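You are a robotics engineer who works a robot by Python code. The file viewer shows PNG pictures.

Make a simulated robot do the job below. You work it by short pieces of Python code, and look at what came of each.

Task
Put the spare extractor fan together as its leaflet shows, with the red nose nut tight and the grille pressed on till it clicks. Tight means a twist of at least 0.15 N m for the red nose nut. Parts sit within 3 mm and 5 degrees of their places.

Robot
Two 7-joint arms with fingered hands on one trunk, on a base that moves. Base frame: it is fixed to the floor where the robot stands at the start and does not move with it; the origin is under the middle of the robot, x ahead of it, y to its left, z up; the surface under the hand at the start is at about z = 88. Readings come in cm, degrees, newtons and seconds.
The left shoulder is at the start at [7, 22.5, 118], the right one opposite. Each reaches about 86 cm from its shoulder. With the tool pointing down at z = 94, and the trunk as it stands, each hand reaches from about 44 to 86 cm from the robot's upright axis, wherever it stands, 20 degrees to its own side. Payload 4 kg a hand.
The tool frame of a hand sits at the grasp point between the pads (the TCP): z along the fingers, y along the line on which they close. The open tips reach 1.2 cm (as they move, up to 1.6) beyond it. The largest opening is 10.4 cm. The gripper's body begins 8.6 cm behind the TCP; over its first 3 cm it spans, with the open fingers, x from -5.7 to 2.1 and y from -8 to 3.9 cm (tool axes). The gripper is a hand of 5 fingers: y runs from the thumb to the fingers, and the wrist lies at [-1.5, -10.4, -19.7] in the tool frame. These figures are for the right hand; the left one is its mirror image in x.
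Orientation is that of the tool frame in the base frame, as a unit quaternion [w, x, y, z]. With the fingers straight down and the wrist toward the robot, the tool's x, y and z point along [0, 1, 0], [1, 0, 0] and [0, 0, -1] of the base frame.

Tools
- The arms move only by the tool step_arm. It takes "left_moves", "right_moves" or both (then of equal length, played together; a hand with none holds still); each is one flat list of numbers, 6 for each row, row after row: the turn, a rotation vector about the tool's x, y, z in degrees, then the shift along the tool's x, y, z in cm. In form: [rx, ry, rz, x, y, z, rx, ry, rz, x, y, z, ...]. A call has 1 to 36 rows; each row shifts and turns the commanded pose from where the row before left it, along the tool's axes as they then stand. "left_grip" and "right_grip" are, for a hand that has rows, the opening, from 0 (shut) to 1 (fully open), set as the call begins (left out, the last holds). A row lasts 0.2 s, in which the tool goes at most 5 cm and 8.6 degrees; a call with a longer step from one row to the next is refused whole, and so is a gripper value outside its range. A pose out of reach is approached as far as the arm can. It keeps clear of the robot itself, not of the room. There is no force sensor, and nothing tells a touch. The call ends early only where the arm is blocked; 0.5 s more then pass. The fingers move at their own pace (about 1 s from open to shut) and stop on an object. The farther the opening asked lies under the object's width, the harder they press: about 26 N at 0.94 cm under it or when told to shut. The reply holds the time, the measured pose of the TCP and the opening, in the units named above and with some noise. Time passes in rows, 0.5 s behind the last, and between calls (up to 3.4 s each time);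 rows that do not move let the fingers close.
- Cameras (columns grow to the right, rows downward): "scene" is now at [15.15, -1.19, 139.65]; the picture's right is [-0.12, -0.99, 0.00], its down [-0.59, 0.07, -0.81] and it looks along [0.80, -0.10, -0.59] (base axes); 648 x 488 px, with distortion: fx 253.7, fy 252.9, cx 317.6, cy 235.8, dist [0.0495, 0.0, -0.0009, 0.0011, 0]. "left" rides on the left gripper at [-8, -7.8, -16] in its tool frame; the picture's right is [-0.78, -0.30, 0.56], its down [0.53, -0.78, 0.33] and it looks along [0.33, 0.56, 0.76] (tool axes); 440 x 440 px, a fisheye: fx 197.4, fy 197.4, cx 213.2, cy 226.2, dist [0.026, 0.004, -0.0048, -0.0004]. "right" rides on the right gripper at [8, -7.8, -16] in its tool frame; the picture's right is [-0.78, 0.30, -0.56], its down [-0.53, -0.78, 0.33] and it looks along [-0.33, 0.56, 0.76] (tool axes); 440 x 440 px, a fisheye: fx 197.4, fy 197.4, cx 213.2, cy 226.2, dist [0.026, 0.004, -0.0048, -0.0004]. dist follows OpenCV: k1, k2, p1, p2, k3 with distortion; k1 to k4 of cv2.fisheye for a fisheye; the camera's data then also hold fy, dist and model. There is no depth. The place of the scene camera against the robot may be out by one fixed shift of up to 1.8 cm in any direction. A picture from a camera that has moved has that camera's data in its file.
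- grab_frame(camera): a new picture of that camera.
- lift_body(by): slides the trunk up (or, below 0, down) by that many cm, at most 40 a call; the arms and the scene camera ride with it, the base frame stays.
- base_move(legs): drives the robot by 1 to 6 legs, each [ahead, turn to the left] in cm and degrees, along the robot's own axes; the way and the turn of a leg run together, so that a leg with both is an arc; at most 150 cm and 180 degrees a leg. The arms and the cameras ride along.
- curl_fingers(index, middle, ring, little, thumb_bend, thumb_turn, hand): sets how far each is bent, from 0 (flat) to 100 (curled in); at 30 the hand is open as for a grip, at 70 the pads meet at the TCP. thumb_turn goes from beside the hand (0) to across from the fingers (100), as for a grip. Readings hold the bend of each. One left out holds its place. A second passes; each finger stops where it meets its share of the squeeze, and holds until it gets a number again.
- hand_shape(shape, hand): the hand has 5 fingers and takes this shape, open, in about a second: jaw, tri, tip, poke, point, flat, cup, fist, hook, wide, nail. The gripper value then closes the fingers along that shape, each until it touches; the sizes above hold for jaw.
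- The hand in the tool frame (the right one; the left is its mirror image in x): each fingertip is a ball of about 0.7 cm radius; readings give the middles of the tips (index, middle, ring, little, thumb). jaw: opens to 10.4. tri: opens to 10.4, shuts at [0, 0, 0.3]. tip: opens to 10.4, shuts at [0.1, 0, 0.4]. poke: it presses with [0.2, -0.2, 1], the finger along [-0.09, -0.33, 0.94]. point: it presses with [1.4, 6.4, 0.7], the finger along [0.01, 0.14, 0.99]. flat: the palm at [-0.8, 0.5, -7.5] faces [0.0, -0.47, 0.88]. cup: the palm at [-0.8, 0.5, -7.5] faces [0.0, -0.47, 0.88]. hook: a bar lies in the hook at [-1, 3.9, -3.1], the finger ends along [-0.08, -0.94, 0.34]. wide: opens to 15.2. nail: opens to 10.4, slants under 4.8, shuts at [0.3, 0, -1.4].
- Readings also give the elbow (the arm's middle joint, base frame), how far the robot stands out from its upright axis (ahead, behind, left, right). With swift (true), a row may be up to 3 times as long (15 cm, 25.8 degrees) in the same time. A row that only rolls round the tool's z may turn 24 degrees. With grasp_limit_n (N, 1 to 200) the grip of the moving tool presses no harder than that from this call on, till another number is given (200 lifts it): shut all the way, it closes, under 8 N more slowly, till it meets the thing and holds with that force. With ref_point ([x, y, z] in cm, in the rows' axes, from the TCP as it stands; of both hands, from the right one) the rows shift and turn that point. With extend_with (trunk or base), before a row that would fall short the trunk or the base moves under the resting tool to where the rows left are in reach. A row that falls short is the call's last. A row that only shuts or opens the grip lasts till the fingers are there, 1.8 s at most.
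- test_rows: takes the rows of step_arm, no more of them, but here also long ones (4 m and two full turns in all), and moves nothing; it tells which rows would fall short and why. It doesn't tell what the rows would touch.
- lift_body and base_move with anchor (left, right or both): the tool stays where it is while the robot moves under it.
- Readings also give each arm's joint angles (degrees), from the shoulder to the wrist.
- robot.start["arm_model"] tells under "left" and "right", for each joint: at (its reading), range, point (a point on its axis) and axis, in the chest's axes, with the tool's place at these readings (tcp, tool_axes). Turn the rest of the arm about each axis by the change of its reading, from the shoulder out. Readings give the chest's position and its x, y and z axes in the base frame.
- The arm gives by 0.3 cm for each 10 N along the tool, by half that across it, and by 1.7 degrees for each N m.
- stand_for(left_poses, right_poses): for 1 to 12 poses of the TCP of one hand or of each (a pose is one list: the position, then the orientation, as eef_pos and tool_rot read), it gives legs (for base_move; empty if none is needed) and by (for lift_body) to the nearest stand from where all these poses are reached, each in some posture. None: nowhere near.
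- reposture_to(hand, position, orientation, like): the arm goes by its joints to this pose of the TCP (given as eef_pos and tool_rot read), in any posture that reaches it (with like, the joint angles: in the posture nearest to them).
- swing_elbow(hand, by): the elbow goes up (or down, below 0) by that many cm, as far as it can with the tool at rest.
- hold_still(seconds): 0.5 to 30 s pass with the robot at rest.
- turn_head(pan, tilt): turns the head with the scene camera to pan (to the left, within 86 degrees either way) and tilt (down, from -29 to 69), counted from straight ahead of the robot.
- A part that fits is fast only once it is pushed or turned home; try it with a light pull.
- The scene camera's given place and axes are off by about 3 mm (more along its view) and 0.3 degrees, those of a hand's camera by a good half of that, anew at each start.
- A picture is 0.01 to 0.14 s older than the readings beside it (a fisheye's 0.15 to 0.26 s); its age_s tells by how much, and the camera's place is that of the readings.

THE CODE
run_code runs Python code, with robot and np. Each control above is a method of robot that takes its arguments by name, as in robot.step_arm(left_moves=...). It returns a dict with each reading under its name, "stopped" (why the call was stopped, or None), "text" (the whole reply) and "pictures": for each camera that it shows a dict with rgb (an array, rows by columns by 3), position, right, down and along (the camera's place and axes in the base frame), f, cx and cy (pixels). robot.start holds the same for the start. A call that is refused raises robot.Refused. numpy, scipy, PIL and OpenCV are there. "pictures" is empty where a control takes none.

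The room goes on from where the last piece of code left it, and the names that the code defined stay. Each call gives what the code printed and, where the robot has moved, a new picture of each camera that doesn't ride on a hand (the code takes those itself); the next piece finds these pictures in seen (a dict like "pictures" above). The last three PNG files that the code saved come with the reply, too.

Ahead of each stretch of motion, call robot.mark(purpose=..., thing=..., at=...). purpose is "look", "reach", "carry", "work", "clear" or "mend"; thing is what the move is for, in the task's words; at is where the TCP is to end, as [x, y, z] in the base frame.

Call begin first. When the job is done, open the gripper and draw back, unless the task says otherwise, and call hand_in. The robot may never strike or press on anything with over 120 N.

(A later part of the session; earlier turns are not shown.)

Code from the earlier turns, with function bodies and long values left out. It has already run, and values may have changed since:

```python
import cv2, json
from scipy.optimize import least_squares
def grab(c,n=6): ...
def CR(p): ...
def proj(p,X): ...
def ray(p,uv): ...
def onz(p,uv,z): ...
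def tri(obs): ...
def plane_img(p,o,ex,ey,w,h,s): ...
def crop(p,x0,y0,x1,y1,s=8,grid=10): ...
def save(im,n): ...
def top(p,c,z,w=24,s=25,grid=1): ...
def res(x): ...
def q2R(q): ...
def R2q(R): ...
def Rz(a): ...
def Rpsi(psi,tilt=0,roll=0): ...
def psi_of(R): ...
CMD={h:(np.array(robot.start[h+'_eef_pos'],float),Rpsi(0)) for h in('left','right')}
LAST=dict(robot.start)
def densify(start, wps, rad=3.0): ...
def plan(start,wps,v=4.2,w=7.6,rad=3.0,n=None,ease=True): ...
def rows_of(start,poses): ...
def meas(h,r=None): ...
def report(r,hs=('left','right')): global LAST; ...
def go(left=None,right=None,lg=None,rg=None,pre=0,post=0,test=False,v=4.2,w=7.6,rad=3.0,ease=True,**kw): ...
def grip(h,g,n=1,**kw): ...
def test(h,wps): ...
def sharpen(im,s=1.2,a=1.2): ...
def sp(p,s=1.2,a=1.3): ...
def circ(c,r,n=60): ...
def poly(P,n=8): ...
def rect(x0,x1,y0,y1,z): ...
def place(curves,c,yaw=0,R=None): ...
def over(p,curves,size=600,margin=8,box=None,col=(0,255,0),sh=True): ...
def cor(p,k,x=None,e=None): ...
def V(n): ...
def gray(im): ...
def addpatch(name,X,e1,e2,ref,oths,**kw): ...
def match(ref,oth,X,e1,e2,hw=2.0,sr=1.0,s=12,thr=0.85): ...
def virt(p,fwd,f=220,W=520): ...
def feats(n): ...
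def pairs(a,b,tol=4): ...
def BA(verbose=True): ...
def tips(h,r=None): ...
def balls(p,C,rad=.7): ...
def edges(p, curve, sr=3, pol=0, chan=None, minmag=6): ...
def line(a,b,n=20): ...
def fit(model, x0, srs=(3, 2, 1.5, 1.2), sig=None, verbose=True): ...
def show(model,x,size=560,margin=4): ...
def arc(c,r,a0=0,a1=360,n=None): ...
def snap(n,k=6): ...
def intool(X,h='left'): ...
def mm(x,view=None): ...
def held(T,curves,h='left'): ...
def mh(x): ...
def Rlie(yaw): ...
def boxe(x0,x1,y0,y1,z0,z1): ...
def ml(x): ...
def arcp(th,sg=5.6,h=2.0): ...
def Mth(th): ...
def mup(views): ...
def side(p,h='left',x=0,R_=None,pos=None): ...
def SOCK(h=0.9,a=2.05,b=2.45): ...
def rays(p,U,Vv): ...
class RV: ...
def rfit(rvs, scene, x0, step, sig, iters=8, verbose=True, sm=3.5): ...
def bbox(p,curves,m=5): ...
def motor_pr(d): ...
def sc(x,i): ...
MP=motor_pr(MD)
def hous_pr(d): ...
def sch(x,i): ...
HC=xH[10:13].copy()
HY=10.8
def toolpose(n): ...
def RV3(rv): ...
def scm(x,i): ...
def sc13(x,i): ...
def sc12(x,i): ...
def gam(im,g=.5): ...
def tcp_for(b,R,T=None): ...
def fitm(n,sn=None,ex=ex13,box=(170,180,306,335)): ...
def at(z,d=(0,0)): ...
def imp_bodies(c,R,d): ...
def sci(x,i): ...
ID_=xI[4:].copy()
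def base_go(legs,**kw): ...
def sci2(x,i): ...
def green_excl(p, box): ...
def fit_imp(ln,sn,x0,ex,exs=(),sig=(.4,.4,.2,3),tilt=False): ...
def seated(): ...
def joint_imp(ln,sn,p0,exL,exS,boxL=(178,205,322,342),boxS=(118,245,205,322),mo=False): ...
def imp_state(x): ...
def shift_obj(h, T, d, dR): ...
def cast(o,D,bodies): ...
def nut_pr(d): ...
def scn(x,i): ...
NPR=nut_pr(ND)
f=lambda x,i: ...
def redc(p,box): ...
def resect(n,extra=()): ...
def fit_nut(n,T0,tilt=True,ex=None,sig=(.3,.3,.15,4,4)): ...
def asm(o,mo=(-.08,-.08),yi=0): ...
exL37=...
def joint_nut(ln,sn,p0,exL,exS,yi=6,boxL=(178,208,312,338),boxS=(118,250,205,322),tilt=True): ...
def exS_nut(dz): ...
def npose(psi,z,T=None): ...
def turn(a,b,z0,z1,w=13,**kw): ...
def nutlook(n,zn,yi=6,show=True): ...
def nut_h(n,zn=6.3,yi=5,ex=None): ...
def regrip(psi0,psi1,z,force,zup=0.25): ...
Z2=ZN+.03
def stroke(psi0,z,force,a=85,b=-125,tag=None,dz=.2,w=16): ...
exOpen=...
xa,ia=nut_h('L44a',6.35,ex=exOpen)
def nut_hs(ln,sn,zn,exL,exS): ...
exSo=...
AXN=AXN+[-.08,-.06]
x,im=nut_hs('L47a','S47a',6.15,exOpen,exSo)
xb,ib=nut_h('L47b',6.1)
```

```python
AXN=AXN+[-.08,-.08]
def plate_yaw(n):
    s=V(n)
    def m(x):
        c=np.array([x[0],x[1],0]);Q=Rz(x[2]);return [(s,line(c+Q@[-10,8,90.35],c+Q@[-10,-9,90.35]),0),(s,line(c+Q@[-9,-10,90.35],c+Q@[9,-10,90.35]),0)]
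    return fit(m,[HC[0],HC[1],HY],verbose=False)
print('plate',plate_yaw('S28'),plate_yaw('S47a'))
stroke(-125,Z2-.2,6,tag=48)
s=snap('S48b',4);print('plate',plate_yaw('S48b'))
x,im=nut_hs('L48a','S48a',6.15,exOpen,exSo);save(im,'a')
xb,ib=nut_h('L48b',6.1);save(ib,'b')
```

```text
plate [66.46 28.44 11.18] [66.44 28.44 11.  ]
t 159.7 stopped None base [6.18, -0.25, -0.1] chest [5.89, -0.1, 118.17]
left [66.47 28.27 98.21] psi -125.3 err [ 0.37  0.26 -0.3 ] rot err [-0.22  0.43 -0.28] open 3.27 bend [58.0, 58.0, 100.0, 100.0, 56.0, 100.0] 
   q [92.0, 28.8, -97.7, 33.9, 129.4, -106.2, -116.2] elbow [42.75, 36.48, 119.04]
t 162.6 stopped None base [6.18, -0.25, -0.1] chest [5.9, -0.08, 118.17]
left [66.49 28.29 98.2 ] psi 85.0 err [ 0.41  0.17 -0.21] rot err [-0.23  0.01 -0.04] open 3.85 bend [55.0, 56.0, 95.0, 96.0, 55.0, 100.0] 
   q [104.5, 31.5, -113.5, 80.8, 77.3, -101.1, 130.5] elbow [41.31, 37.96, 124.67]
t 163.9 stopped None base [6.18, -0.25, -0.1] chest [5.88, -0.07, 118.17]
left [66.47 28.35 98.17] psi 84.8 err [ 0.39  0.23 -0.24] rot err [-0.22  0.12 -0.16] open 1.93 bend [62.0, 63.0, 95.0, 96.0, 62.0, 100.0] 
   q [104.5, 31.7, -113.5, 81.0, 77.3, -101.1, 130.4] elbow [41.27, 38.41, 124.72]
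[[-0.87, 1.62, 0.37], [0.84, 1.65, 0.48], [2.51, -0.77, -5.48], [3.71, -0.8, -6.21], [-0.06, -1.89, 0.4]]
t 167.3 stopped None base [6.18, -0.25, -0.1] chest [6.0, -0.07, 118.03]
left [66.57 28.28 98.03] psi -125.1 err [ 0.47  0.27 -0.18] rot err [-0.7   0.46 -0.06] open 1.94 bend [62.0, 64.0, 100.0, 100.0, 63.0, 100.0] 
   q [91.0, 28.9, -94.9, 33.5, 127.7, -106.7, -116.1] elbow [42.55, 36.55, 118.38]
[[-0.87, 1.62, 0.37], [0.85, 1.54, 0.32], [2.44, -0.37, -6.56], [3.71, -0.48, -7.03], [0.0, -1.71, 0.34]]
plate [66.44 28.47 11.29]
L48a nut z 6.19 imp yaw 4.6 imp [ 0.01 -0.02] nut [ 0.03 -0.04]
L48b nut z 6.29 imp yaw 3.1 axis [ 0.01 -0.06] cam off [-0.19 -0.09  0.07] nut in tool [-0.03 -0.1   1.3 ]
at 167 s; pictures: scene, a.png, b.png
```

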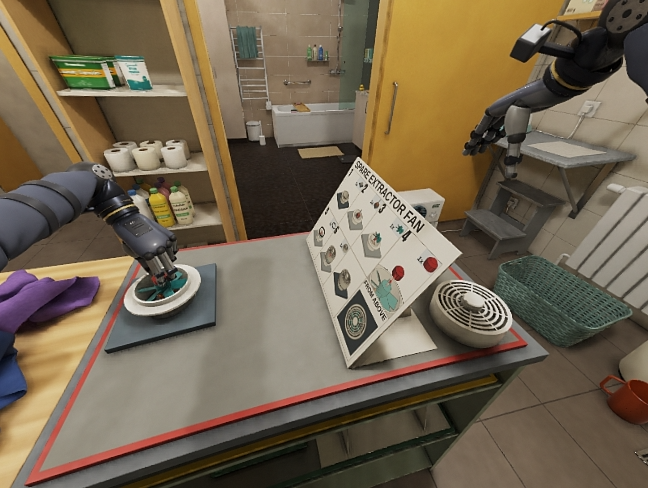

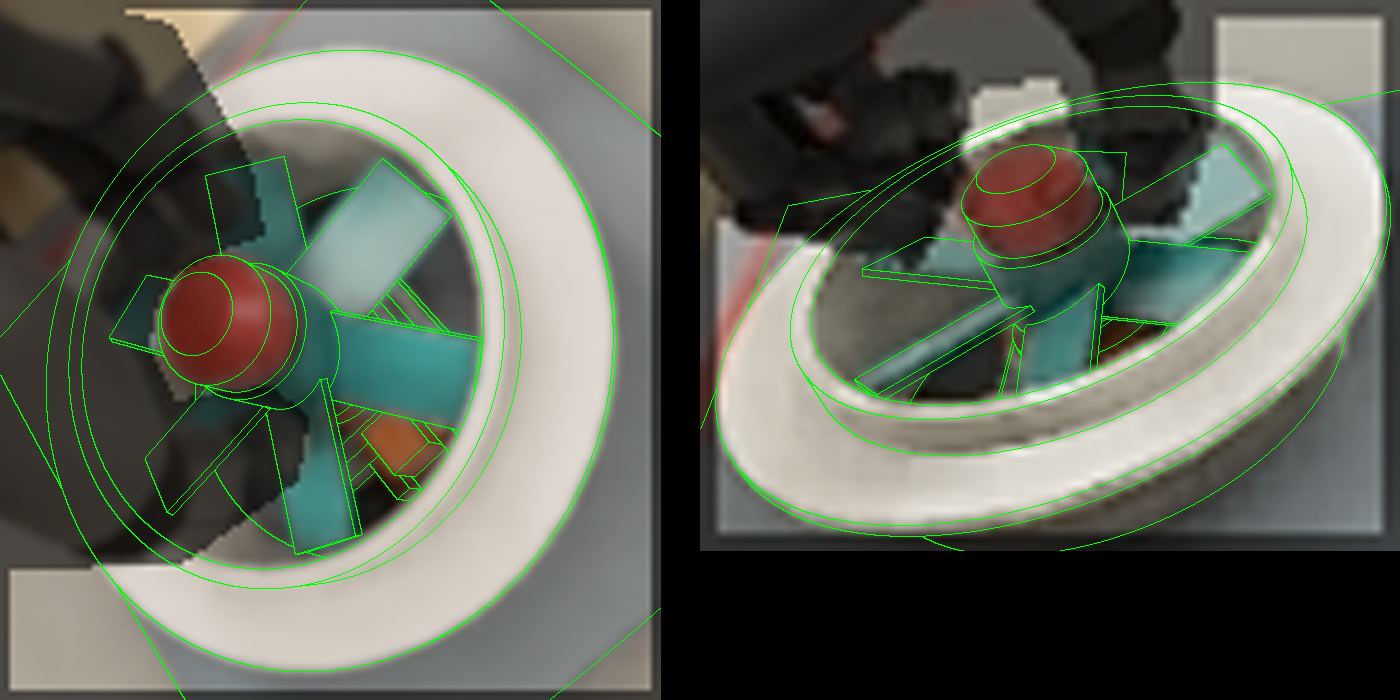

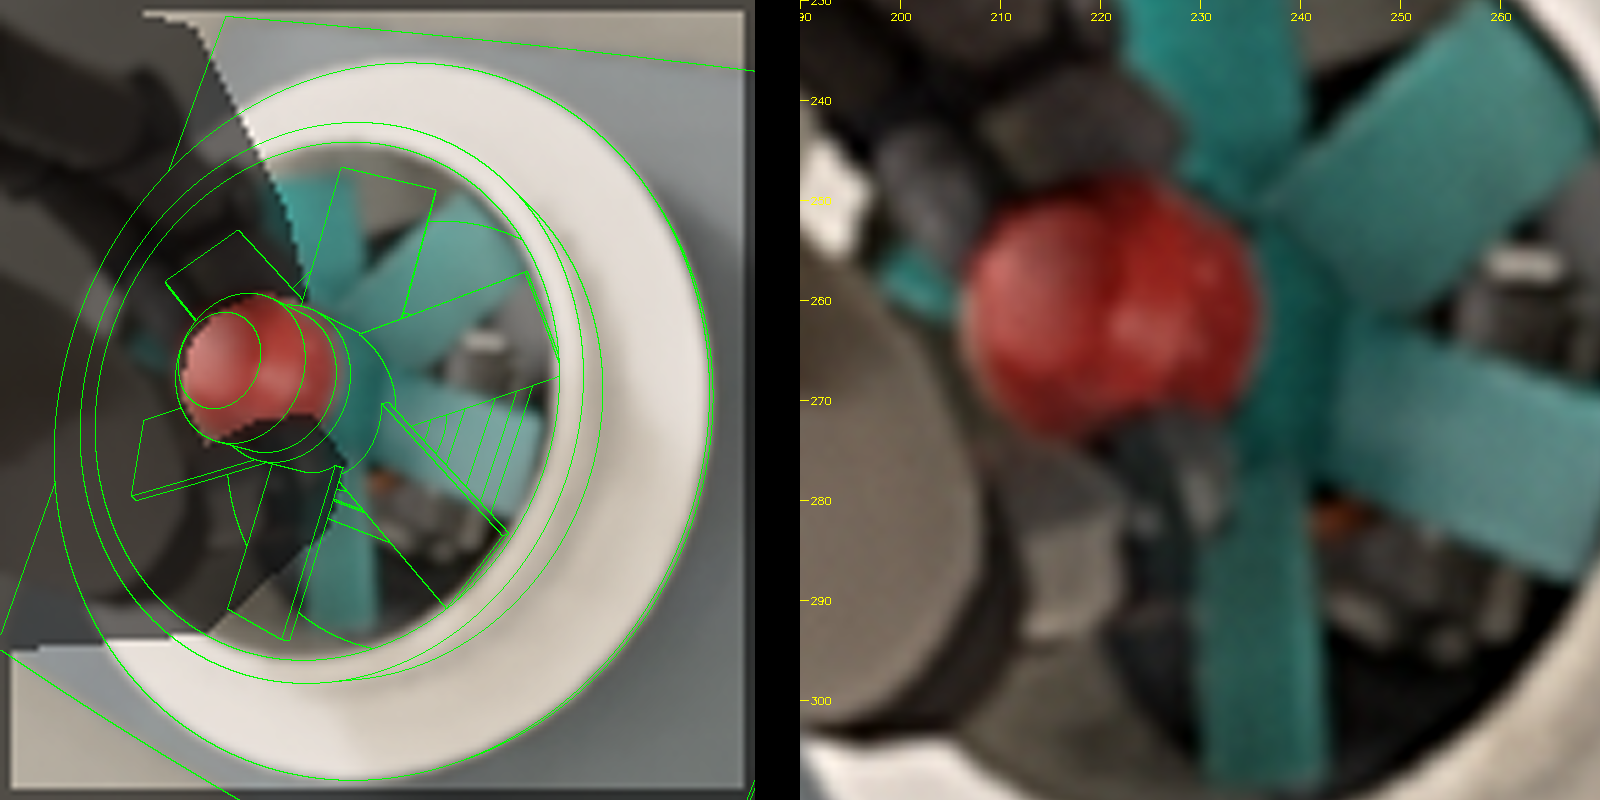

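```python
def cam_delta(a,b):
    # rotation (deg, base axes) of the hand camera from picture a to picture b, from tracked features
    pa,pb=V(a),V(b);ga,gb=[cv2.cvtColor(p['rgb'],cv2.COLOR_RGB2GRAY) for p in(pa,pb)]
    m=np.zeros_like(ga);cv2.circle(m,(213,226),200,255,-1)
    cv2.fillPoly(m,[np.array([(0,250),(70,240),(120,190),(175,175),(320,190),(320,345),(150,345),(120,440),(0,440)])],0)
    k=cv2.goodFeaturesToTrack(ga,400,.01,6,mask=m);k2,st,er=cv2.calcOpticalFlowPyrLK(ga,gb,k,None,winSize=(15,15),maxLevel=3)
    k=k[st[:,0]==1,0];k2=k2[st[:,0]==1,0]
    da=rays(pa,k[:,0].astype(float),k[:,1].astype(float)).astype(float);db=rays(pa,k2[:,0].astype(float),k2[:,1].astype(float)).astype(float)
    X=pa['position']+da*((88.7-pa['position'][2])/np.minimum(da[:,2],-1e-3))[:,None]
    on=(X[:,0]>36)&(X[:,0]<92)&(X[:,1]>-48)&(X[:,1]<100)&(da[:,2]<0)
    dist=np.where(on,np.linalg.norm(X-pa['position'],axis=1),170.)
    def g(x):
        v=(da*dist[:,None]-x[3:])@RV3(x[:3]);v/=np.linalg.norm(v,axis=1,keepdims=True);return np.r_[((v-db)*197).ravel(),x[3:]*.2]
    o=least_squares(g,np.zeros(6),loss='cauchy',f_scale=.1);return o.x,len(k)
robot.mark(purpose='work',thing='red nose nut',at=CMD['left'][0].round(1).tolist())
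r=grip('left',0.37,n=2)
l=snap('L48c',6);print(np.round(cam_delta('L48b','L48c')[0],3))
def nut_h2(n,zn=6.2,ex=exOpen):
    l=V(n);best=[]
    v=RV(l,(175,195,312,340),ex,ss=1)
    for yi in range(-30,30,5):
        _,C=v.cover(imp_bodies(HC+[0,-.05,3.45],Rz(HY+yi),ID_));best.append((np.corrcoef((1-C[0])[v.m],(v.Y[...,1]-v.Y[...,0])[v.m])[0,1],yi))
    return max(best)[1]
yi=nut_h2('L48c');x,im=nut_h('L48c',6.15,yi,exOpen);save(im,'a')
```

```text
t 168.9 stopped None base [6.18, -0.25, -0.1] chest [5.98, -0.07, 118.03]
left [66.62 28.38 97.92] psi -125.3 err [ 0.52  0.37 -0.29] rot err [-0.12  0.4  -0.28] open 3.8 bend [55.0, 55.0, 96.0, 97.0, 55.0, 100.0] 
   q [91.0, 28.9, -95.1, 33.8, 127.4, -106.5, -115.9] elbow [42.55, 36.55, 118.38]
[ 0.58  0.02 -0.29  0.06 -0.11  0.04]
L48c nut z 6.23 imp yaw -31.4 axis [-0.07 -0.13] cam off [-0.1  -0.09  0.21] nut in tool [-0.02 -0.    1.22]
at 169 s; pictures: scene, a.png
```

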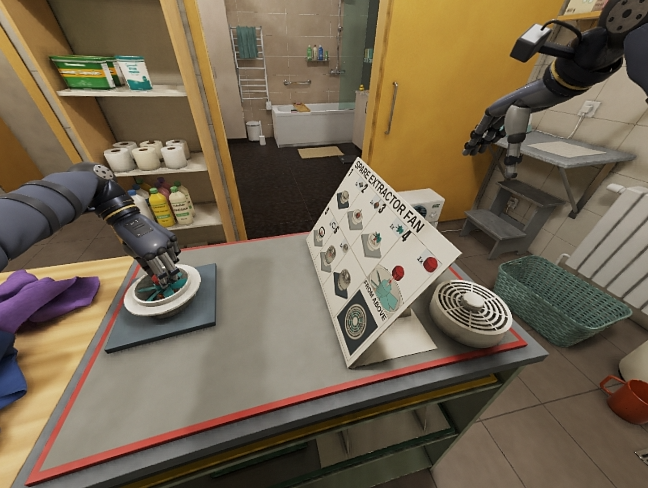

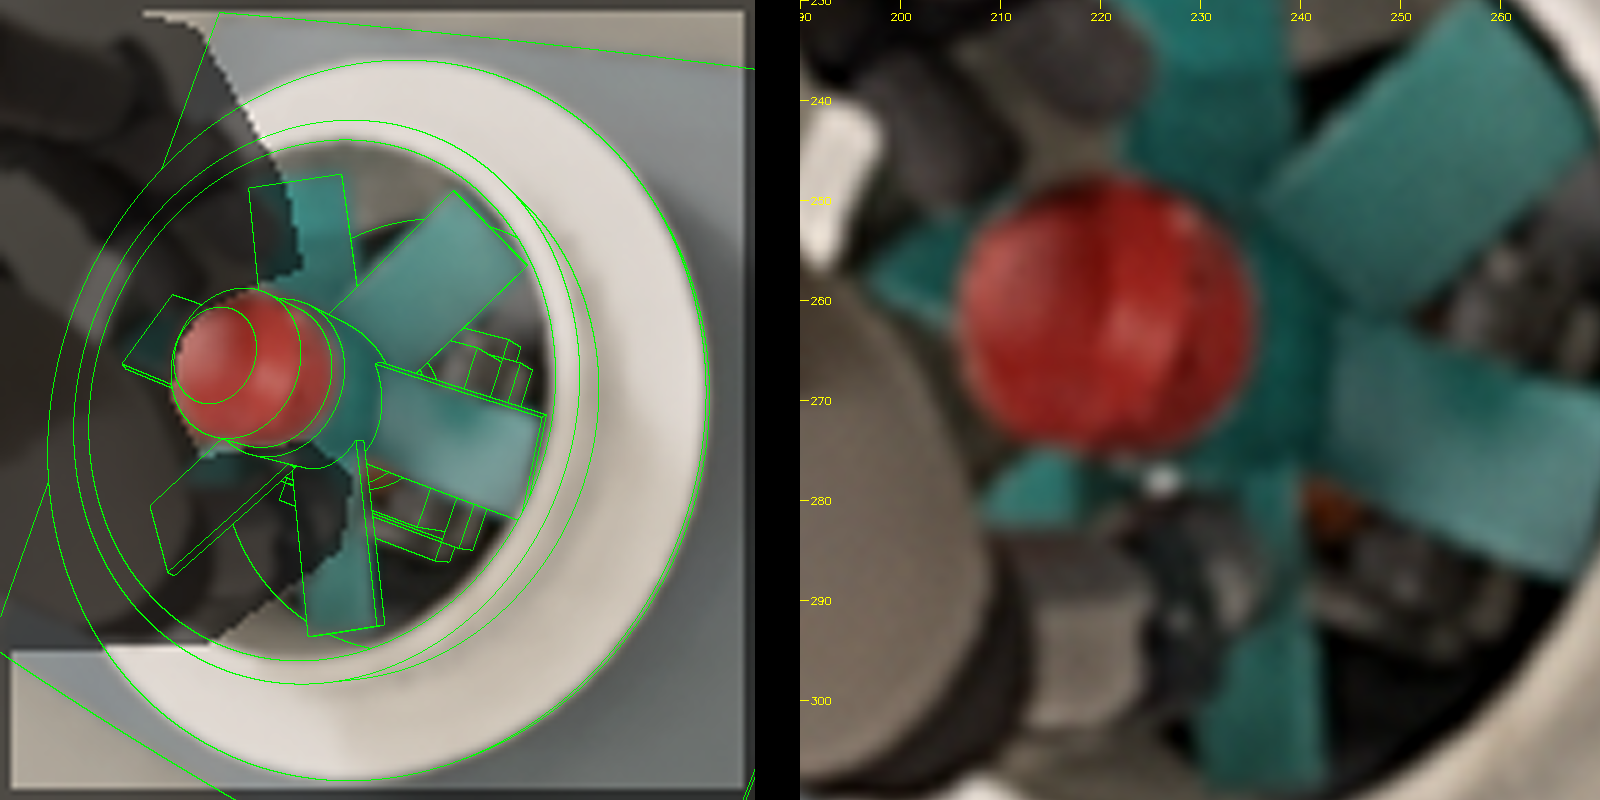

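```python
Z3=Z2+.05
robot.mark(purpose='work',thing='red nose nut',at=npose(85,Z3)[0].round(1).tolist())
r=go(left=[npose(-125,Z3+.1)],v=0.6)
r=turn(-125,85,Z3+.1,Z3,w=22)
s=snap('S49a',8);l=snap('L49a',12)
x,im=nut_hs_=None,None
def nut_hs(ln,sn,zn,exL,exS):
    yi=nut_h2(ln,ex=exL)
    rv=[RV(V(ln),(175,195,312,340),exL,ss=2),RV(V(sn),(122,255,202,318),exS,ss=4)]
    def f(x,i):
        o=HC+(x[4:7] if i==0 else x[7:10]);B=asm(o,x[2:4],x[1]);B[-2]=(B[-2][0],Rz(HY-90+x[12]),MP)
        return [(o+[x[10],x[11],x[0]],np.eye(3),NPR)]+B
    x=rfit(rv,f,[zn,yi,-.04,-.08,0,0,0,.07,0,-.1,-.04,-.06,0],[.05,1]+[.04]*10+[1],[.4,10,.1,.1]+[.3]*6+[.1,.1,3],iters=10,verbose=False)
    pt,Rt=toolpose(ln)
    print(ln,'nut z %.2f imp yaw %.1f motor yaw %.1f'%(x[0],x[1],x[12]),'imp',x[2:4],'nut',x[10:12],'in tool',Rt.T@(HC+x[4:7]+[x[10],x[11],x[0]]-pt));return x,np.hstack([v.pic(f(x,i),700) for i,v in enumerate(rv)])
x49,im=nut_hs('L49a','S49a',6.15,exOpen,exSo);save(im,'a')
def hp(n,box=(203,243,243,283),k=18):
    p=dict(V(n));g=p['rgb'].astype(np.float32)[...,0]+10;d=g/cv2.GaussianBlur(g,(0,0),2.2);p['rgb']=np.repeat(np.clip(128+(d-1)*1500,0,255).astype(np.uint8)[...,None],3,2);return crop(p,*box,k,0)
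save(np.hstack([hp(n,k=10) for n in('L45a','L47a','L48a','L49a')]),'b')
save(np.hstack([crop(V(n),145,262,177,294,12) for n in('S44a','S46a','S48a','S49a')]),'c')
```

```text
t 169.5 stopped None base [6.18, -0.25, -0.1] chest [5.97, -0.08, 118.03]
left [66.62 28.36 98.53] psi -125.2 err [ 0.52  0.35 -0.23] rot err [-0.26  0.32 -0.17] open 3.78 bend [55.0, 55.0, 95.0, 96.0, 55.0, 100.0] 
   q [91.5, 28.8, -94.8, 33.6, 127.3, -107.0, -115.6] elbow [42.91, 36.68, 118.69]
t 172.4 stopped None base [6.18, -0.25, -0.1] chest [6.02, -0.0, 117.88]
left [66.55 28.45 98.4 ] psi 84.7 err [ 0.47  0.33 -0.26] rot err [-0.1   0.35 -0.27] open 3.81 bend [55.0, 55.0, 95.0, 96.0, 55.0, 100.0] 
   q [106.7, 30.9, -116.3, 80.8, 79.4, -99.8, 130.2] elbow [41.29, 37.81, 125.52]
L49a nut z 6.09 imp yaw 27.7 motor yaw -0.7 imp [-0.1  -0.02] nut [-0.03 -0.03] in tool [ 0.1  -0.08  1.86]
at 172 s; pictures: scene, a.png, b.png, c.png
```

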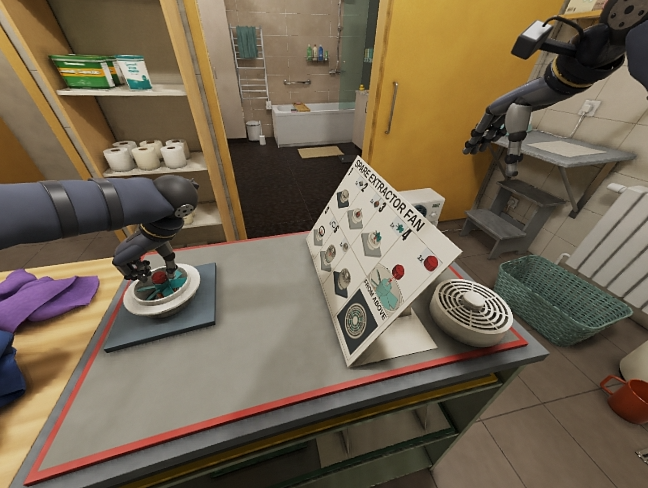

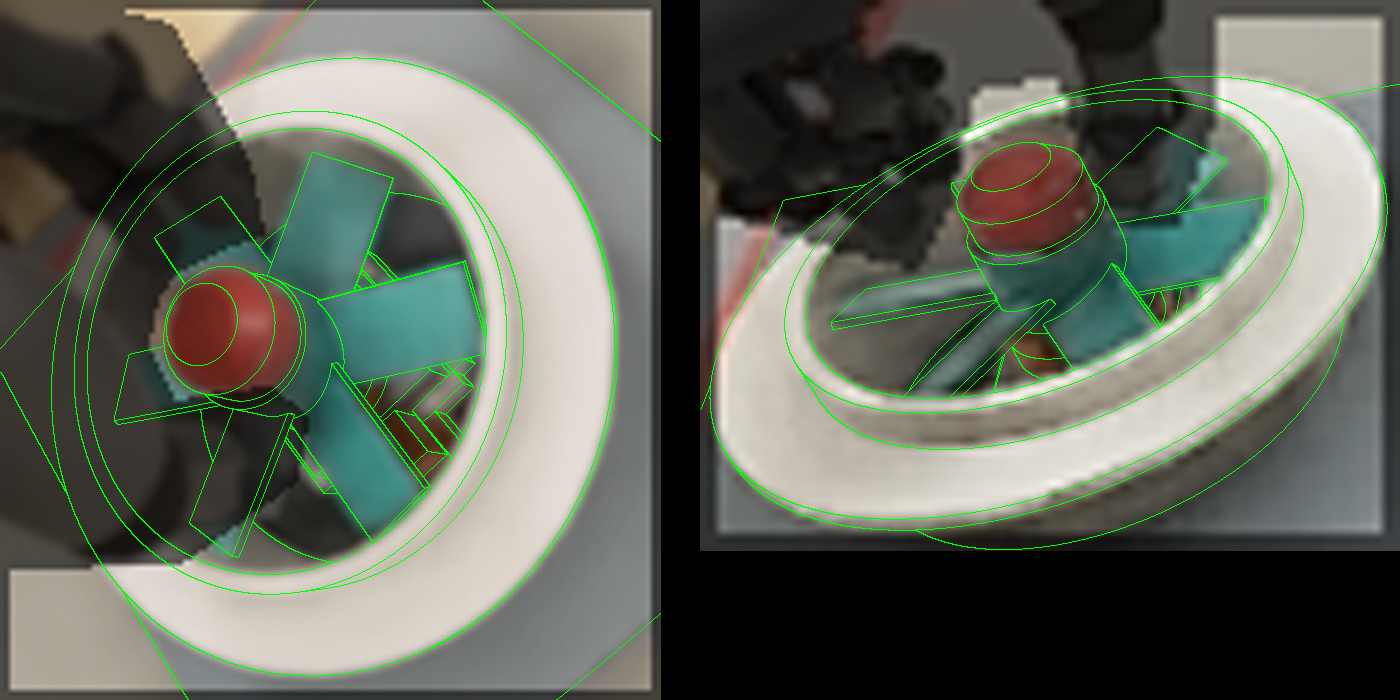

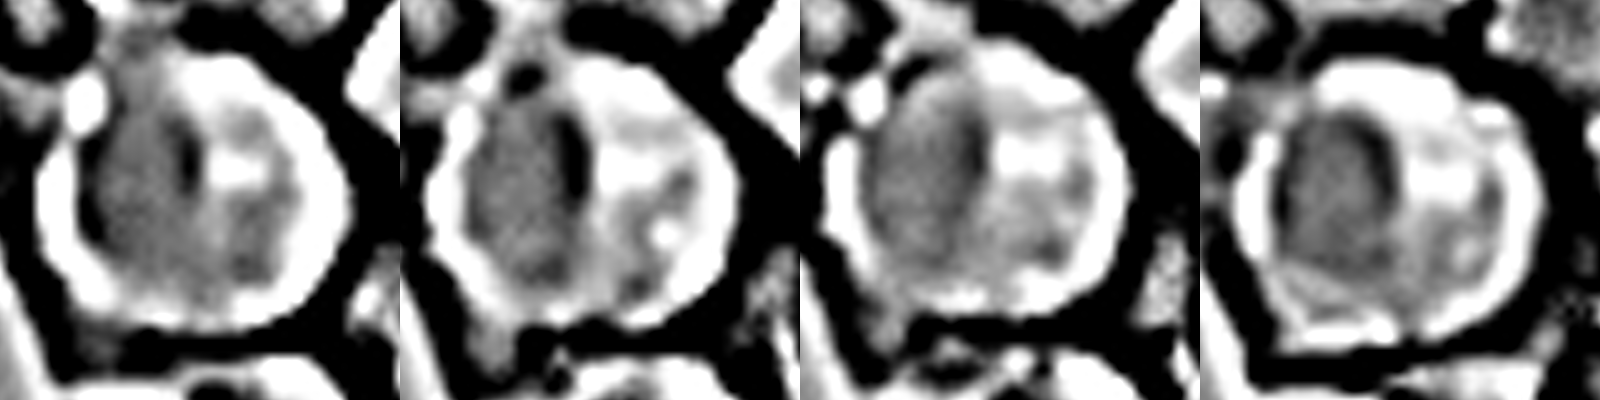

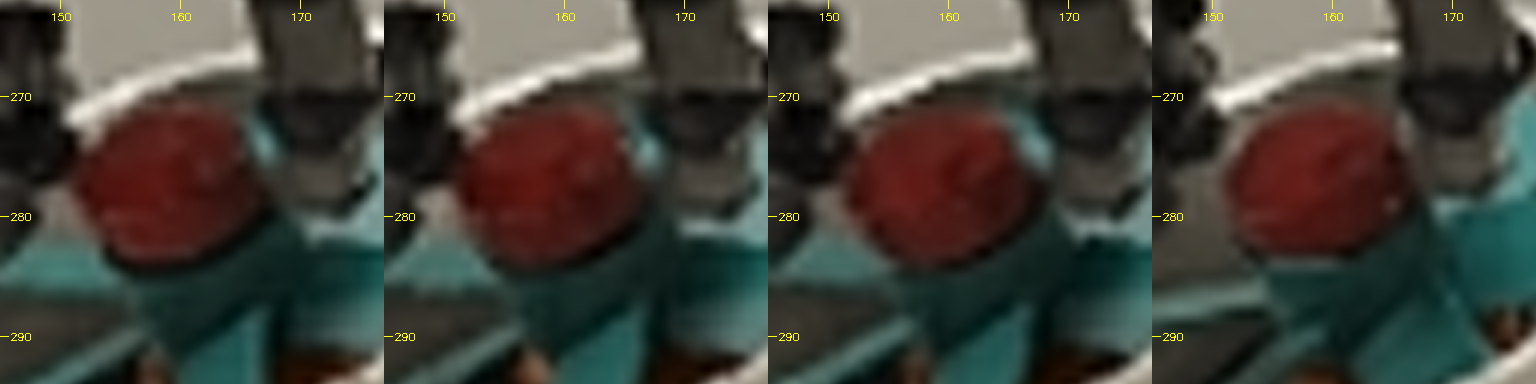

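```python
AXN=AXN+[-.05,0]
robot.mark(purpose='work',thing='red nose nut',at=npose(50,Z3)[0].round(1).tolist())
r=go(left=[npose(85,Z3-.03)],lg=0,post=5,grasp_limit_n=10);print(r['left_fingertips'])
l=snap('L50a',6)
def seg(a,b,z,tag,w=8,**kw):
    r=turn(a,b,z,z,w=w,**kw);print(r['left_fingertips'])
    l=snap('L%s'%tag,8);s=snap('S%s'%tag,4);print('plate',plate_yaw('S%s'%tag))
    yi=nut_h2('L%s'%tag,ex=exL37);rv=[RV(l,(175,195,312,340),exL37,ss=2)]
    def f(x,i):
        o=HC+x[4:7];B=asm(o,x[2:4],x[1]);B[-2]=(B[-2][0],Rz(HY-90+x[7]),MP);return [(o+[x[2],x[3],x[0]],np.eye(3),NPR)]+B
    x=rfit(rv,f,[6.1,yi,-.02,-.05,0,0,0,0],[.05,1]+[.04]*5+[1],[.4,10,.1,.1,.3,.3,.3,3],iters=10,verbose=False);pt,Rt=toolpose('L%s'%tag)
    print('nut z %.2f imp yaw %.1f motor yaw %.1f'%(x[0],x[1],x[7]),'axis',x[2:4],'in tool',Rt.T@(HC+x[4:7]+[x[2],x[3],x[0]]-pt))
    return np.hstack([rv[0].pic(f(x,0),800),crop(sp(l),190,230,270,310,10)])
save(seg(85,50,Z3-.03,'50b'),'a')
```

```text
t 174.7 stopped None base [6.18, -0.25, -0.1] chest [6.03, 0.03, 117.88]
left [66.52 28.44 98.4 ] psi 84.7 err [ 0.49  0.32 -0.23] rot err [-0.1   0.35 -0.27] open 1.83 bend [64.0, 63.0, 100.0, 100.0, 61.0, 100.0] 
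   q [106.6, 30.9, -116.3, 80.7, 79.3, -99.8, 130.2] elbow [41.23, 37.92, 125.53]
[[-0.91, 1.38, 0.33], [0.89, 1.47, 0.43], [2.52, -0.57, -6.35], [3.64, -0.77, -6.97], [-0.04, -2.03, 0.26]]
t 176.8 stopped None base [6.18, -0.25, -0.1] chest [6.05, 0.05, 117.91]
left [66.53 28.41 98.43] psi 49.9 err [ 0.46  0.28 -0.2 ] rot err [-0.21  0.44 -0.13] open 1.82 bend [64.0, 64.0, 100.0, 100.0, 61.0, 100.0] 
   q [110.0, 41.3, -117.6, 96.1, 67.5, -83.4, 106.3] elbow [37.64, 43.04, 125.7]
[[-0.86, 1.47, 0.38], [0.89, 1.47, 0.43], [2.48, -0.36, -6.55], [3.68, -0.56, -7.08], [-0.08, -1.99, 0.24]]
plate [66.44 28.43 11.23]
nut z 6.09 imp yaw 26.3 motor yaw 5.1 axis [-0.08 -0.02] in tool [ 0.1  -0.09  1.81]
at 177 s; pictures: scene, a.png
```

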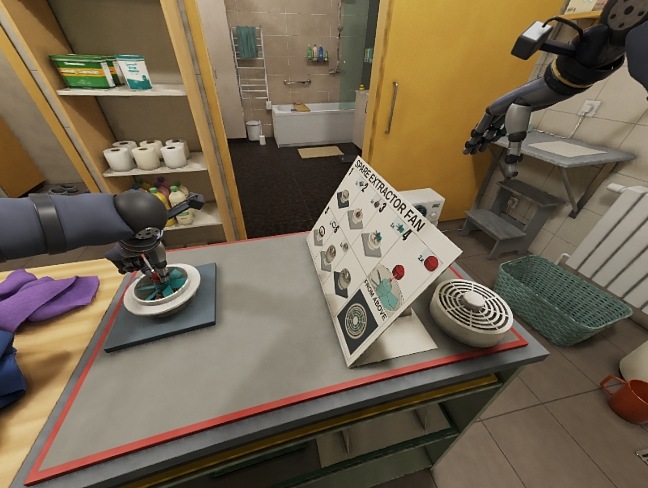

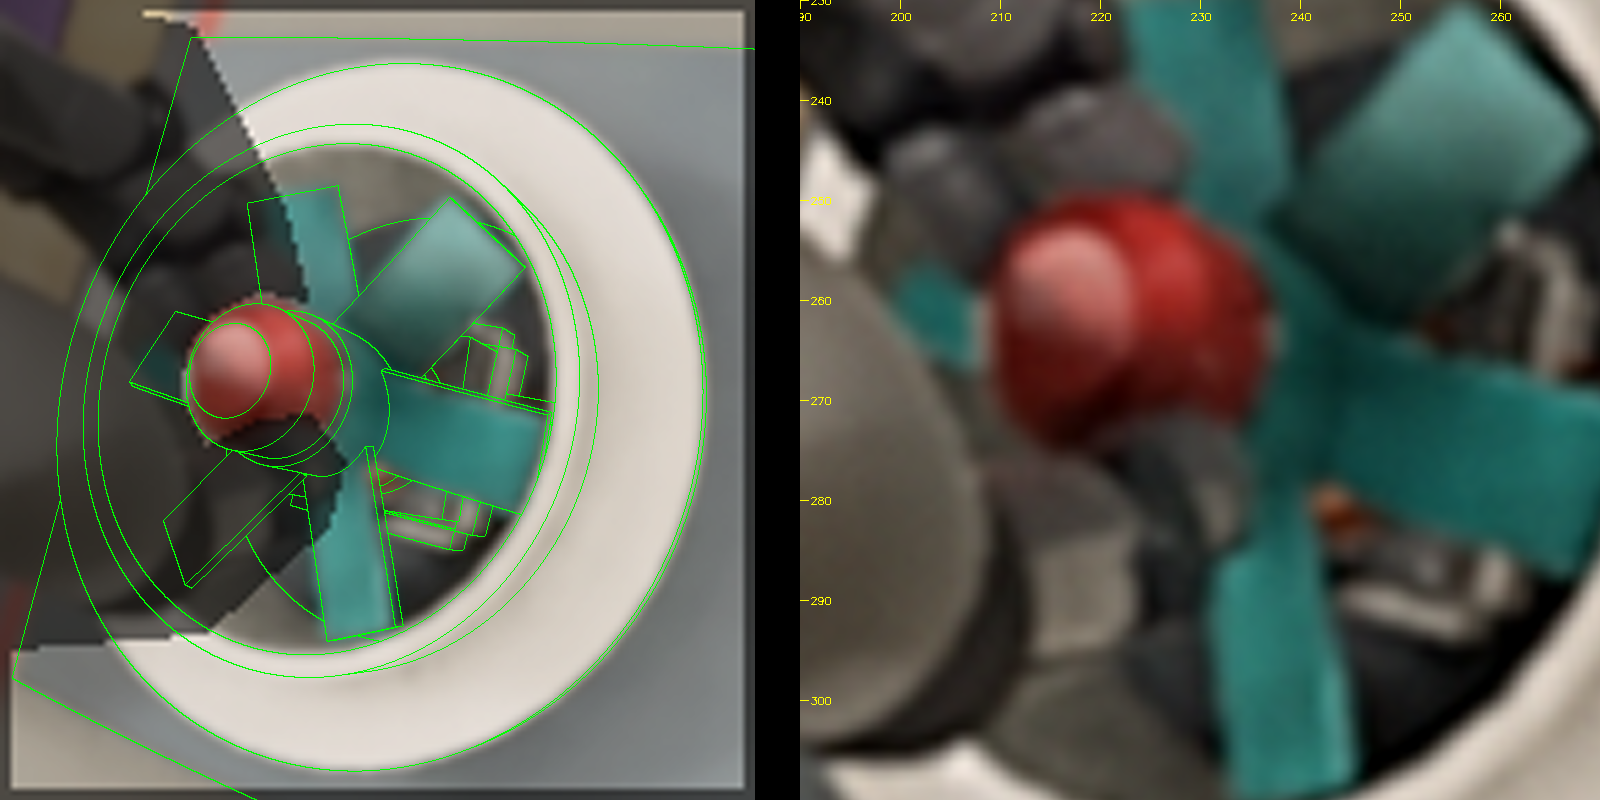

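```python
def loaded():
    t=np.array(LAST['left_fingertips']);return (t[0,0]+t[1,0])/2-t[4,0]
robot.mark(purpose='work',thing='red nose nut',at=npose(-120,Z3)[0].round(1).tolist())
ims=[]
for a,b,tag in[(50,-5,'51'),(-5,-60,'52'),(-60,-120,'53')]:
    ims.append(seg(a,b,Z3-.05,tag,w=12));print('skew',loaded());PSI=b
    if abs(plate_yaw('S'+tag)[2]-11.2)>1.5 or loaded()>.25:break
save(ims[-1],'a')
```

```text
t 178.5 stopped None base [6.18, -0.25, -0.1] chest [5.97, -0.01, 117.87]
left [66.63 28.29 98.37] psi -4.9 err [ 0.52  0.19 -0.24] rot err [-0.07  0.25  0.06] open 1.82 bend [64.0, 64.0, 100.0, 100.0, 61.0, 100.0] 
   q [111.0, 56.0, -117.6, 100.1, 73.1, -50.2, 47.6] elbow [31.8, 48.93, 124.07]
[[-0.97, 1.44, 0.33], [0.89, 1.47, 0.43], [2.48, -0.36, -6.55], [3.68, -0.56, -7.08], [-0.21, -1.89, 0.29]]
plate [66.44 28.44 11.23]
nut z 6.08 imp yaw 22.3 motor yaw -2.8 axis [-0.04 -0.03] in tool [ 0.12 -0.1   1.78]
skew 0.17
t 180.4 stopped None base [6.18, -0.25, -0.1] chest [6.03, 0.1, 118.0]
left [66.66 28.21 98.52] psi -60.3 err [ 0.55  0.17 -0.09] rot err [-0.39  0.13 -0.34] open 1.66 bend [63.0, 67.0, 100.0, 100.0, 62.0, 100.0] 
   q [97.2, 54.9, -100.9, 78.4, 120.9, -57.7, -45.7] elbow [33.44, 48.31, 120.05]
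[[-1.01, 1.62, 0.37], [0.96, 1.22, 0.26], [2.58, -0.41, -6.59], [3.68, -0.56, -7.08], [0.39, -1.68, 0.2]]
plate [66.44 28.46 11.24]
nut z 6.13 imp yaw 23.2 motor yaw -0.0 axis [-0.14 -0.23] in tool [-0.22 -0.11  1.83]
skew -0.41500000000000004
t 182.4 stopped None base [6.18, -0.25, -0.1] chest [6.16, -0.04, 118.43]
left [66.52 27.95 98.29] psi -120.3 err [ 0.46 -0.06 -0.32] rot err [-0.49  0.37 -0.27] open 1.55 bend [63.0, 70.0, 100.0, 100.0, 62.0, 100.0] 
   q [91.1, 31.7, -94.3, 38.5, 128.6, -102.7, -109.9] elbow [42.1, 38.05, 118.77]
[[-0.87, 1.44, 0.41], [0.86, 0.83, 0.19], [2.48, -0.33, -6.57], [3.68, -0.56, -7.08], [0.11, -1.82, 0.34]]
plate [66.44 28.12 11.03]
nut z 6.13 imp yaw 24.2 motor yaw -1.9 axis [-0.23 -0.08] in tool [-0.45 -0.23  1.72]
skew -0.115
at 182 s; pictures: scene, a.png
```

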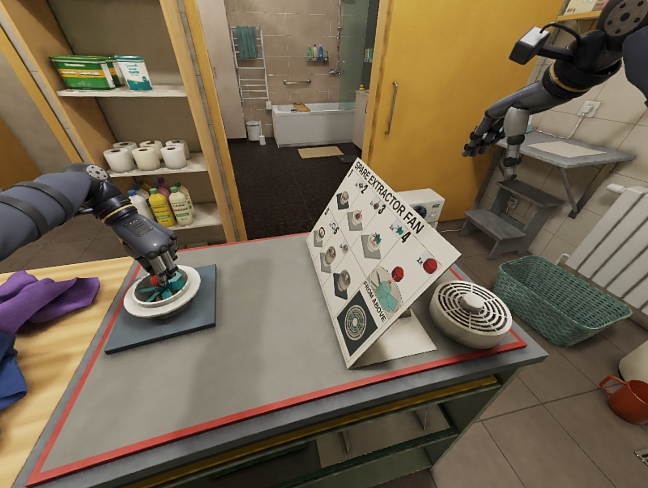

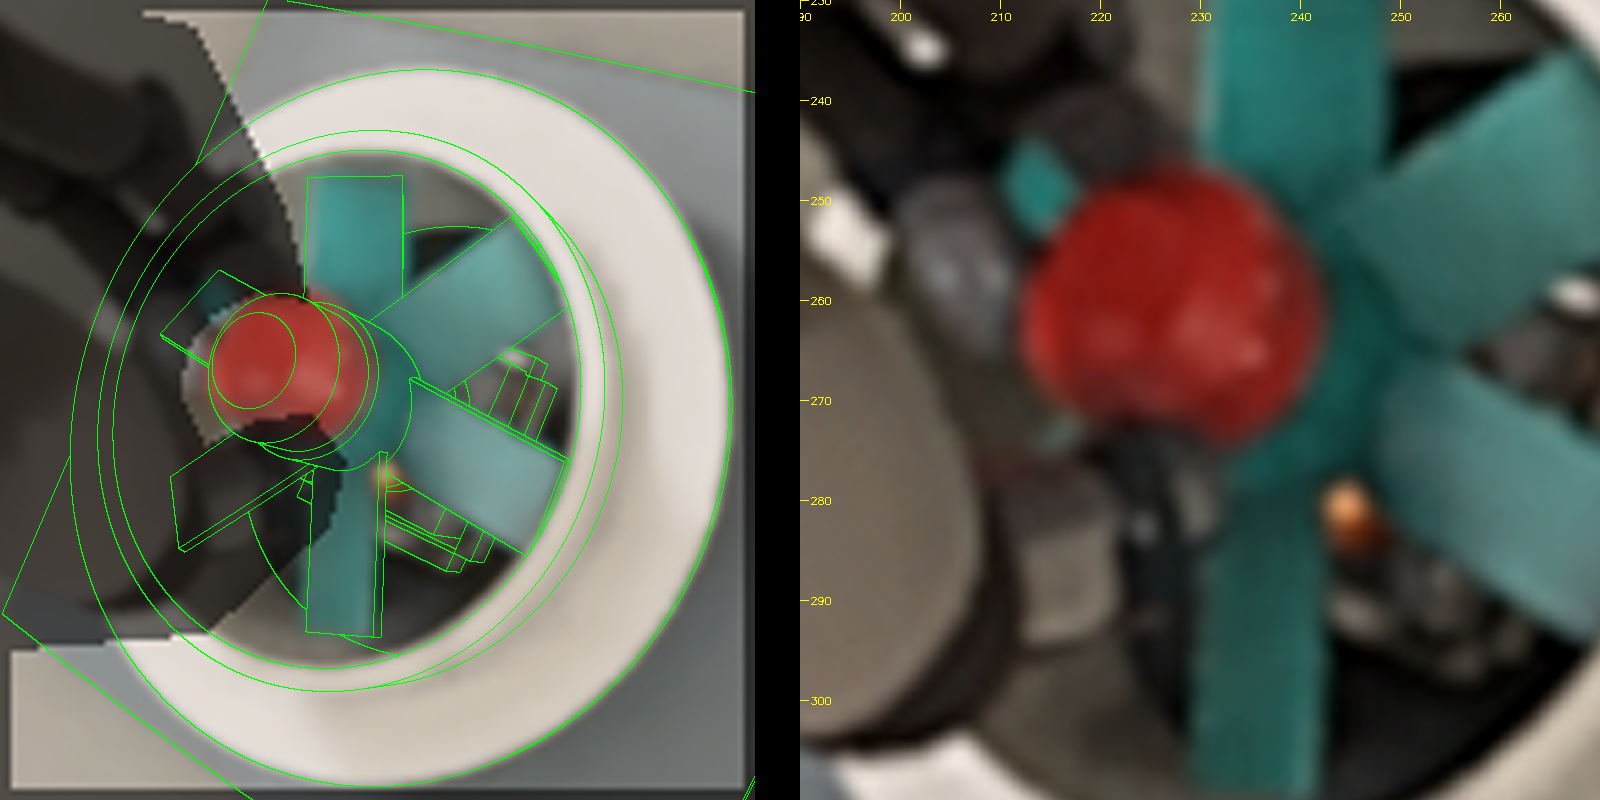

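```python
robot.mark(purpose='work',thing='red nose nut',at=npose(60,Z3)[0].round(1).tolist())
r=grip('left',0.4,n=2);l=snap('L53c',6);print(np.round(cam_delta('L53','L53c')[0],3))
r=turn(-120,70,Z3-.05,Z3-.05,w=22)
s=snap('S54a',8);l=snap('L54a',10);print('plate',plate_yaw('S54a'))
exSo2=[[(110,230),(180,230),(180,268),(178,284),(168,284),(165,271),(163,263),(153,264),(151,272),(150,278),(146,283),(135,280),(120,278),(110,270)]]
x54,im=nut_hs('L54a','S54a',6.05,exOpen,exSo2);print(x54);save(im,'a')
```

```text
t 184.8 stopped None base [6.18, -0.25, -0.1] chest [6.0, -0.04, 118.32]
left [66.43 28.32 98.46] psi -120.0 err [ 0.37  0.31 -0.15] rot err [-0.16  0.28 -0.02] open 4.25 bend [54.0, 54.0, 95.0, 96.0, 53.0, 100.0] 
   q [91.3, 31.8, -94.4, 38.4, 128.3, -102.9, -109.8] elbow [42.32, 38.07, 118.76]
[ 0.34 -0.2   0.   -0.15  0.15  0.08]
t 187.6 stopped None base [6.18, -0.25, -0.1] chest [6.03, -0.04, 118.1]
left [66.44 28.36 98.39] psi 70.0 err [ 0.39  0.23 -0.22] rot err [-0.34  0.06 -0.04] open 4.25 bend [54.0, 54.0, 95.0, 96.0, 53.0, 100.0] 
   q [104.8, 36.4, -111.9, 88.3, 70.7, -96.0, 120.1] elbow [39.73, 40.61, 124.54]
plate [66.38 28.46 11.23]
L54a nut z 6.13 imp yaw 25.3 motor yaw -0.1 imp [-0.07  0.04] nut [-0.01  0.02] in tool [ 0.09 -0.04  1.78]
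[ 6.13 25.27 -0.07  0.04 -0.19  0.07  0.06 -0.01  0.03 -0.1  -0.01  0.02 -0.09]
at 188 s; pictures: scene, a.png
```

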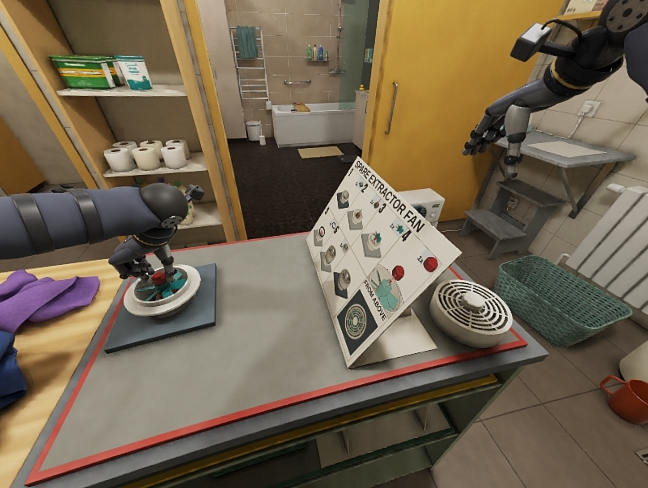

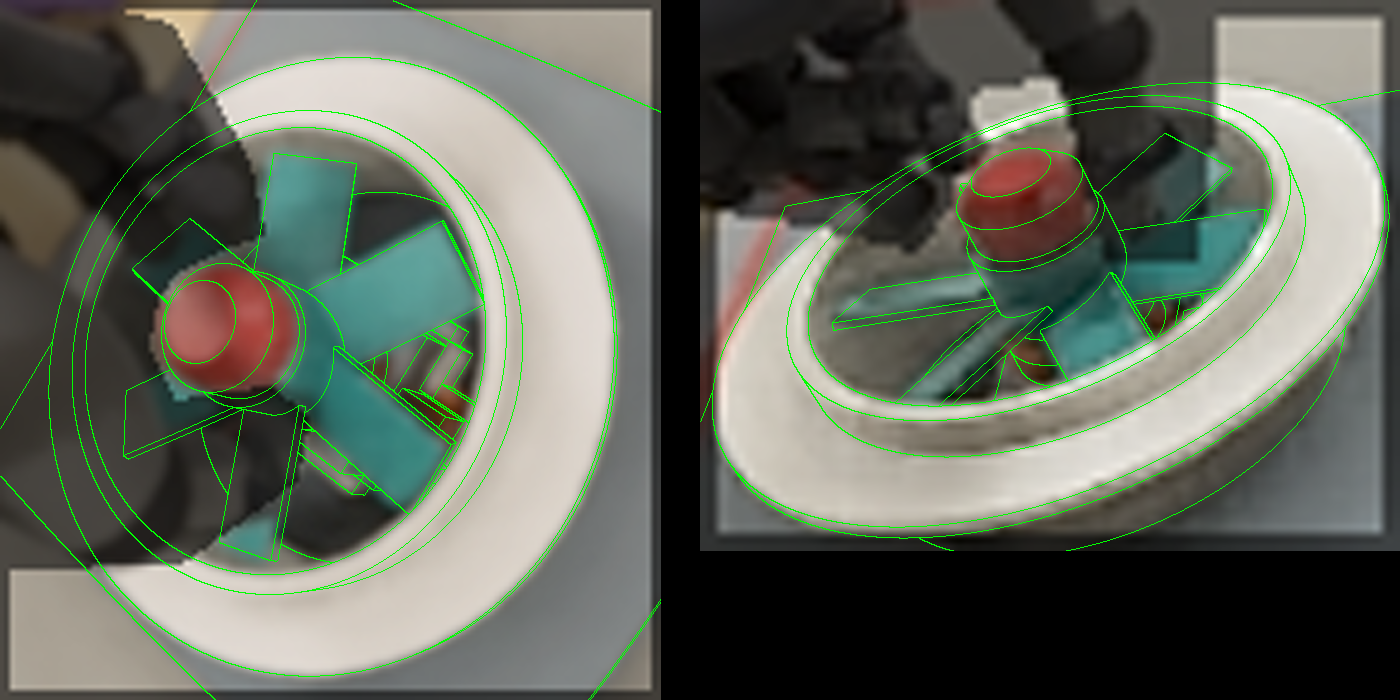

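```python
AXN=AXN+(Rpsi(70)@[.08,.03,0])[:2];Z4=Z3-.1
robot.mark(purpose='work',thing='red nose nut',at=npose(45,Z4)[0].round(1).tolist())
r=go(left=[npose(70,Z4)],lg=0.3,post=2,grasp_limit_n=18);l=snap('L55',6)
r=grip('left',0,n=3);print(r['left_fingertips']);l=snap('L56',6);print('on closing',np.round(cam_delta('L55','L56')[0],3))
prev='L56';tot=0;PSI=70
for k in range(3):
    r=turn(PSI,PSI-7,Z4,Z4,w=4);PSI-=7;n='L57%d'%k;l=snap(n,6);d=cam_delta(prev,n)[0];prev=n;tot+=d[2]+7
    s=snap('S57%d'%k,4);print('   step',np.round(d,2),'lag %.2f'%tot,'skew %.2f'%loaded(),r['left_fingertips'][:2],r['left_fingertips'][4],'plate',plate_yaw('S57%d'%k))
save(np.hstack([crop(sp(V(n)),195,235,275,305,5) for n in('L56','L570','L571','L572')]),'a')
```

```text
t 188.7 stopped None base [6.18, -0.25, -0.1] chest [6.02, -0.04, 118.1]
left [66.49 28.35 98.29] psi 70.0 err [ 0.51  0.16 -0.27] rot err [-0.32  0.17 -0.04] open 3.19 bend [58.0, 58.0, 95.0, 96.0, 58.0, 100.0] 
   q [104.7, 36.5, -112.0, 88.5, 70.6, -95.9, 120.1] elbow [39.73, 40.61, 124.54]
t 190.2 stopped None base [6.18, -0.25, -0.1] chest [6.03, -0.05, 118.1]
left [66.51 28.4  98.24] psi 70.0 err [ 0.53  0.21 -0.32] rot err [-0.32  0.17 -0.04] open 2.03 bend [63.0, 63.0, 98.0, 99.0, 62.0, 100.0] 
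   q [104.7, 36.5, -112.0, 88.4, 70.6, -95.9, 120.0] elbow [39.92, 40.71, 124.17]
[[-0.9, 1.6, 0.49], [0.92, 1.68, 0.39], [2.52, -0.71, -6.0], [3.57, -0.79, -6.63], [0.0, -1.73, 0.34]]
on closing [-0.02  0.02  0.02  0.01  0.06 -0.04]
t 191.6 stopped None base [6.18, -0.25, -0.1] chest [6.06, -0.03, 118.08]
left [66.41 28.5  98.29] psi 63.2 err [ 0.42  0.31 -0.27] rot err [-0.23  0.53  0.18] open 1.9 bend [63.0, 63.0, 100.0, 100.0, 63.0, 100.0] 
   q [106.0, 38.2, -113.4, 91.1, 69.3, -92.1, 115.4] elbow [39.21, 41.47, 124.47]
   step [-0.04  0.22 -6.8  -1.24 -0.41 -0.05] lag 0.20 skew 0.29 [[-0.81, 1.56, 0.43], [0.86, 1.59, 0.36]] [-0.27, -1.63, 0.29] plate [66.39 28.46 11.21]
t 192.5 stopped None base [6.18, -0.25, -0.1] chest [6.07, -0.03, 118.08]
left [66.41 28.52 98.31] psi 56.3 err [ 0.41  0.33 -0.25] rot err [-0.23  0.43  0.28] open 1.96 bend [62.0, 64.0, 100.0, 100.0, 63.0, 100.0] 
   q [106.4, 40.4, -113.4, 94.0, 66.9, -88.9, 110.4] elbow [38.34, 42.55, 124.83]
   step [ 0.16 -0.07 -6.97 -1.27 -0.24 -0.06] lag 0.24 skew 0.31 [[-0.92, 1.69, 0.4], [0.86, 1.59, 0.36]] [-0.34, -1.56, 0.27] plate [66.39 28.45 11.13]
t 193.5 stopped None base [6.18, -0.25, -0.1] chest [6.1, -0.01, 118.08]
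left [66.49 28.48 98.41] psi 49.4 err [ 0.49  0.29 -0.15] rot err [-0.39  0.27  0.4 ] open 1.92 bend [62.0, 65.0, 100.0, 100.0, 63.0, 100.0] 
   q [106.6, 42.8, -113.3, 96.5, 64.7, -85.1, 105.1] elbow [37.61, 43.81, 124.86]
   step [-0.2   0.22 -6.81 -1.17  0.06 -0.01] lag 0.43 skew 0.21 [[-0.73, 1.76, 0.36], [1.03, 1.53, 0.28]] [-0.06, -1.64, 0.35] plate [66.39 28.46 11.18]
at 193 s; pictures: scene, a.png
```

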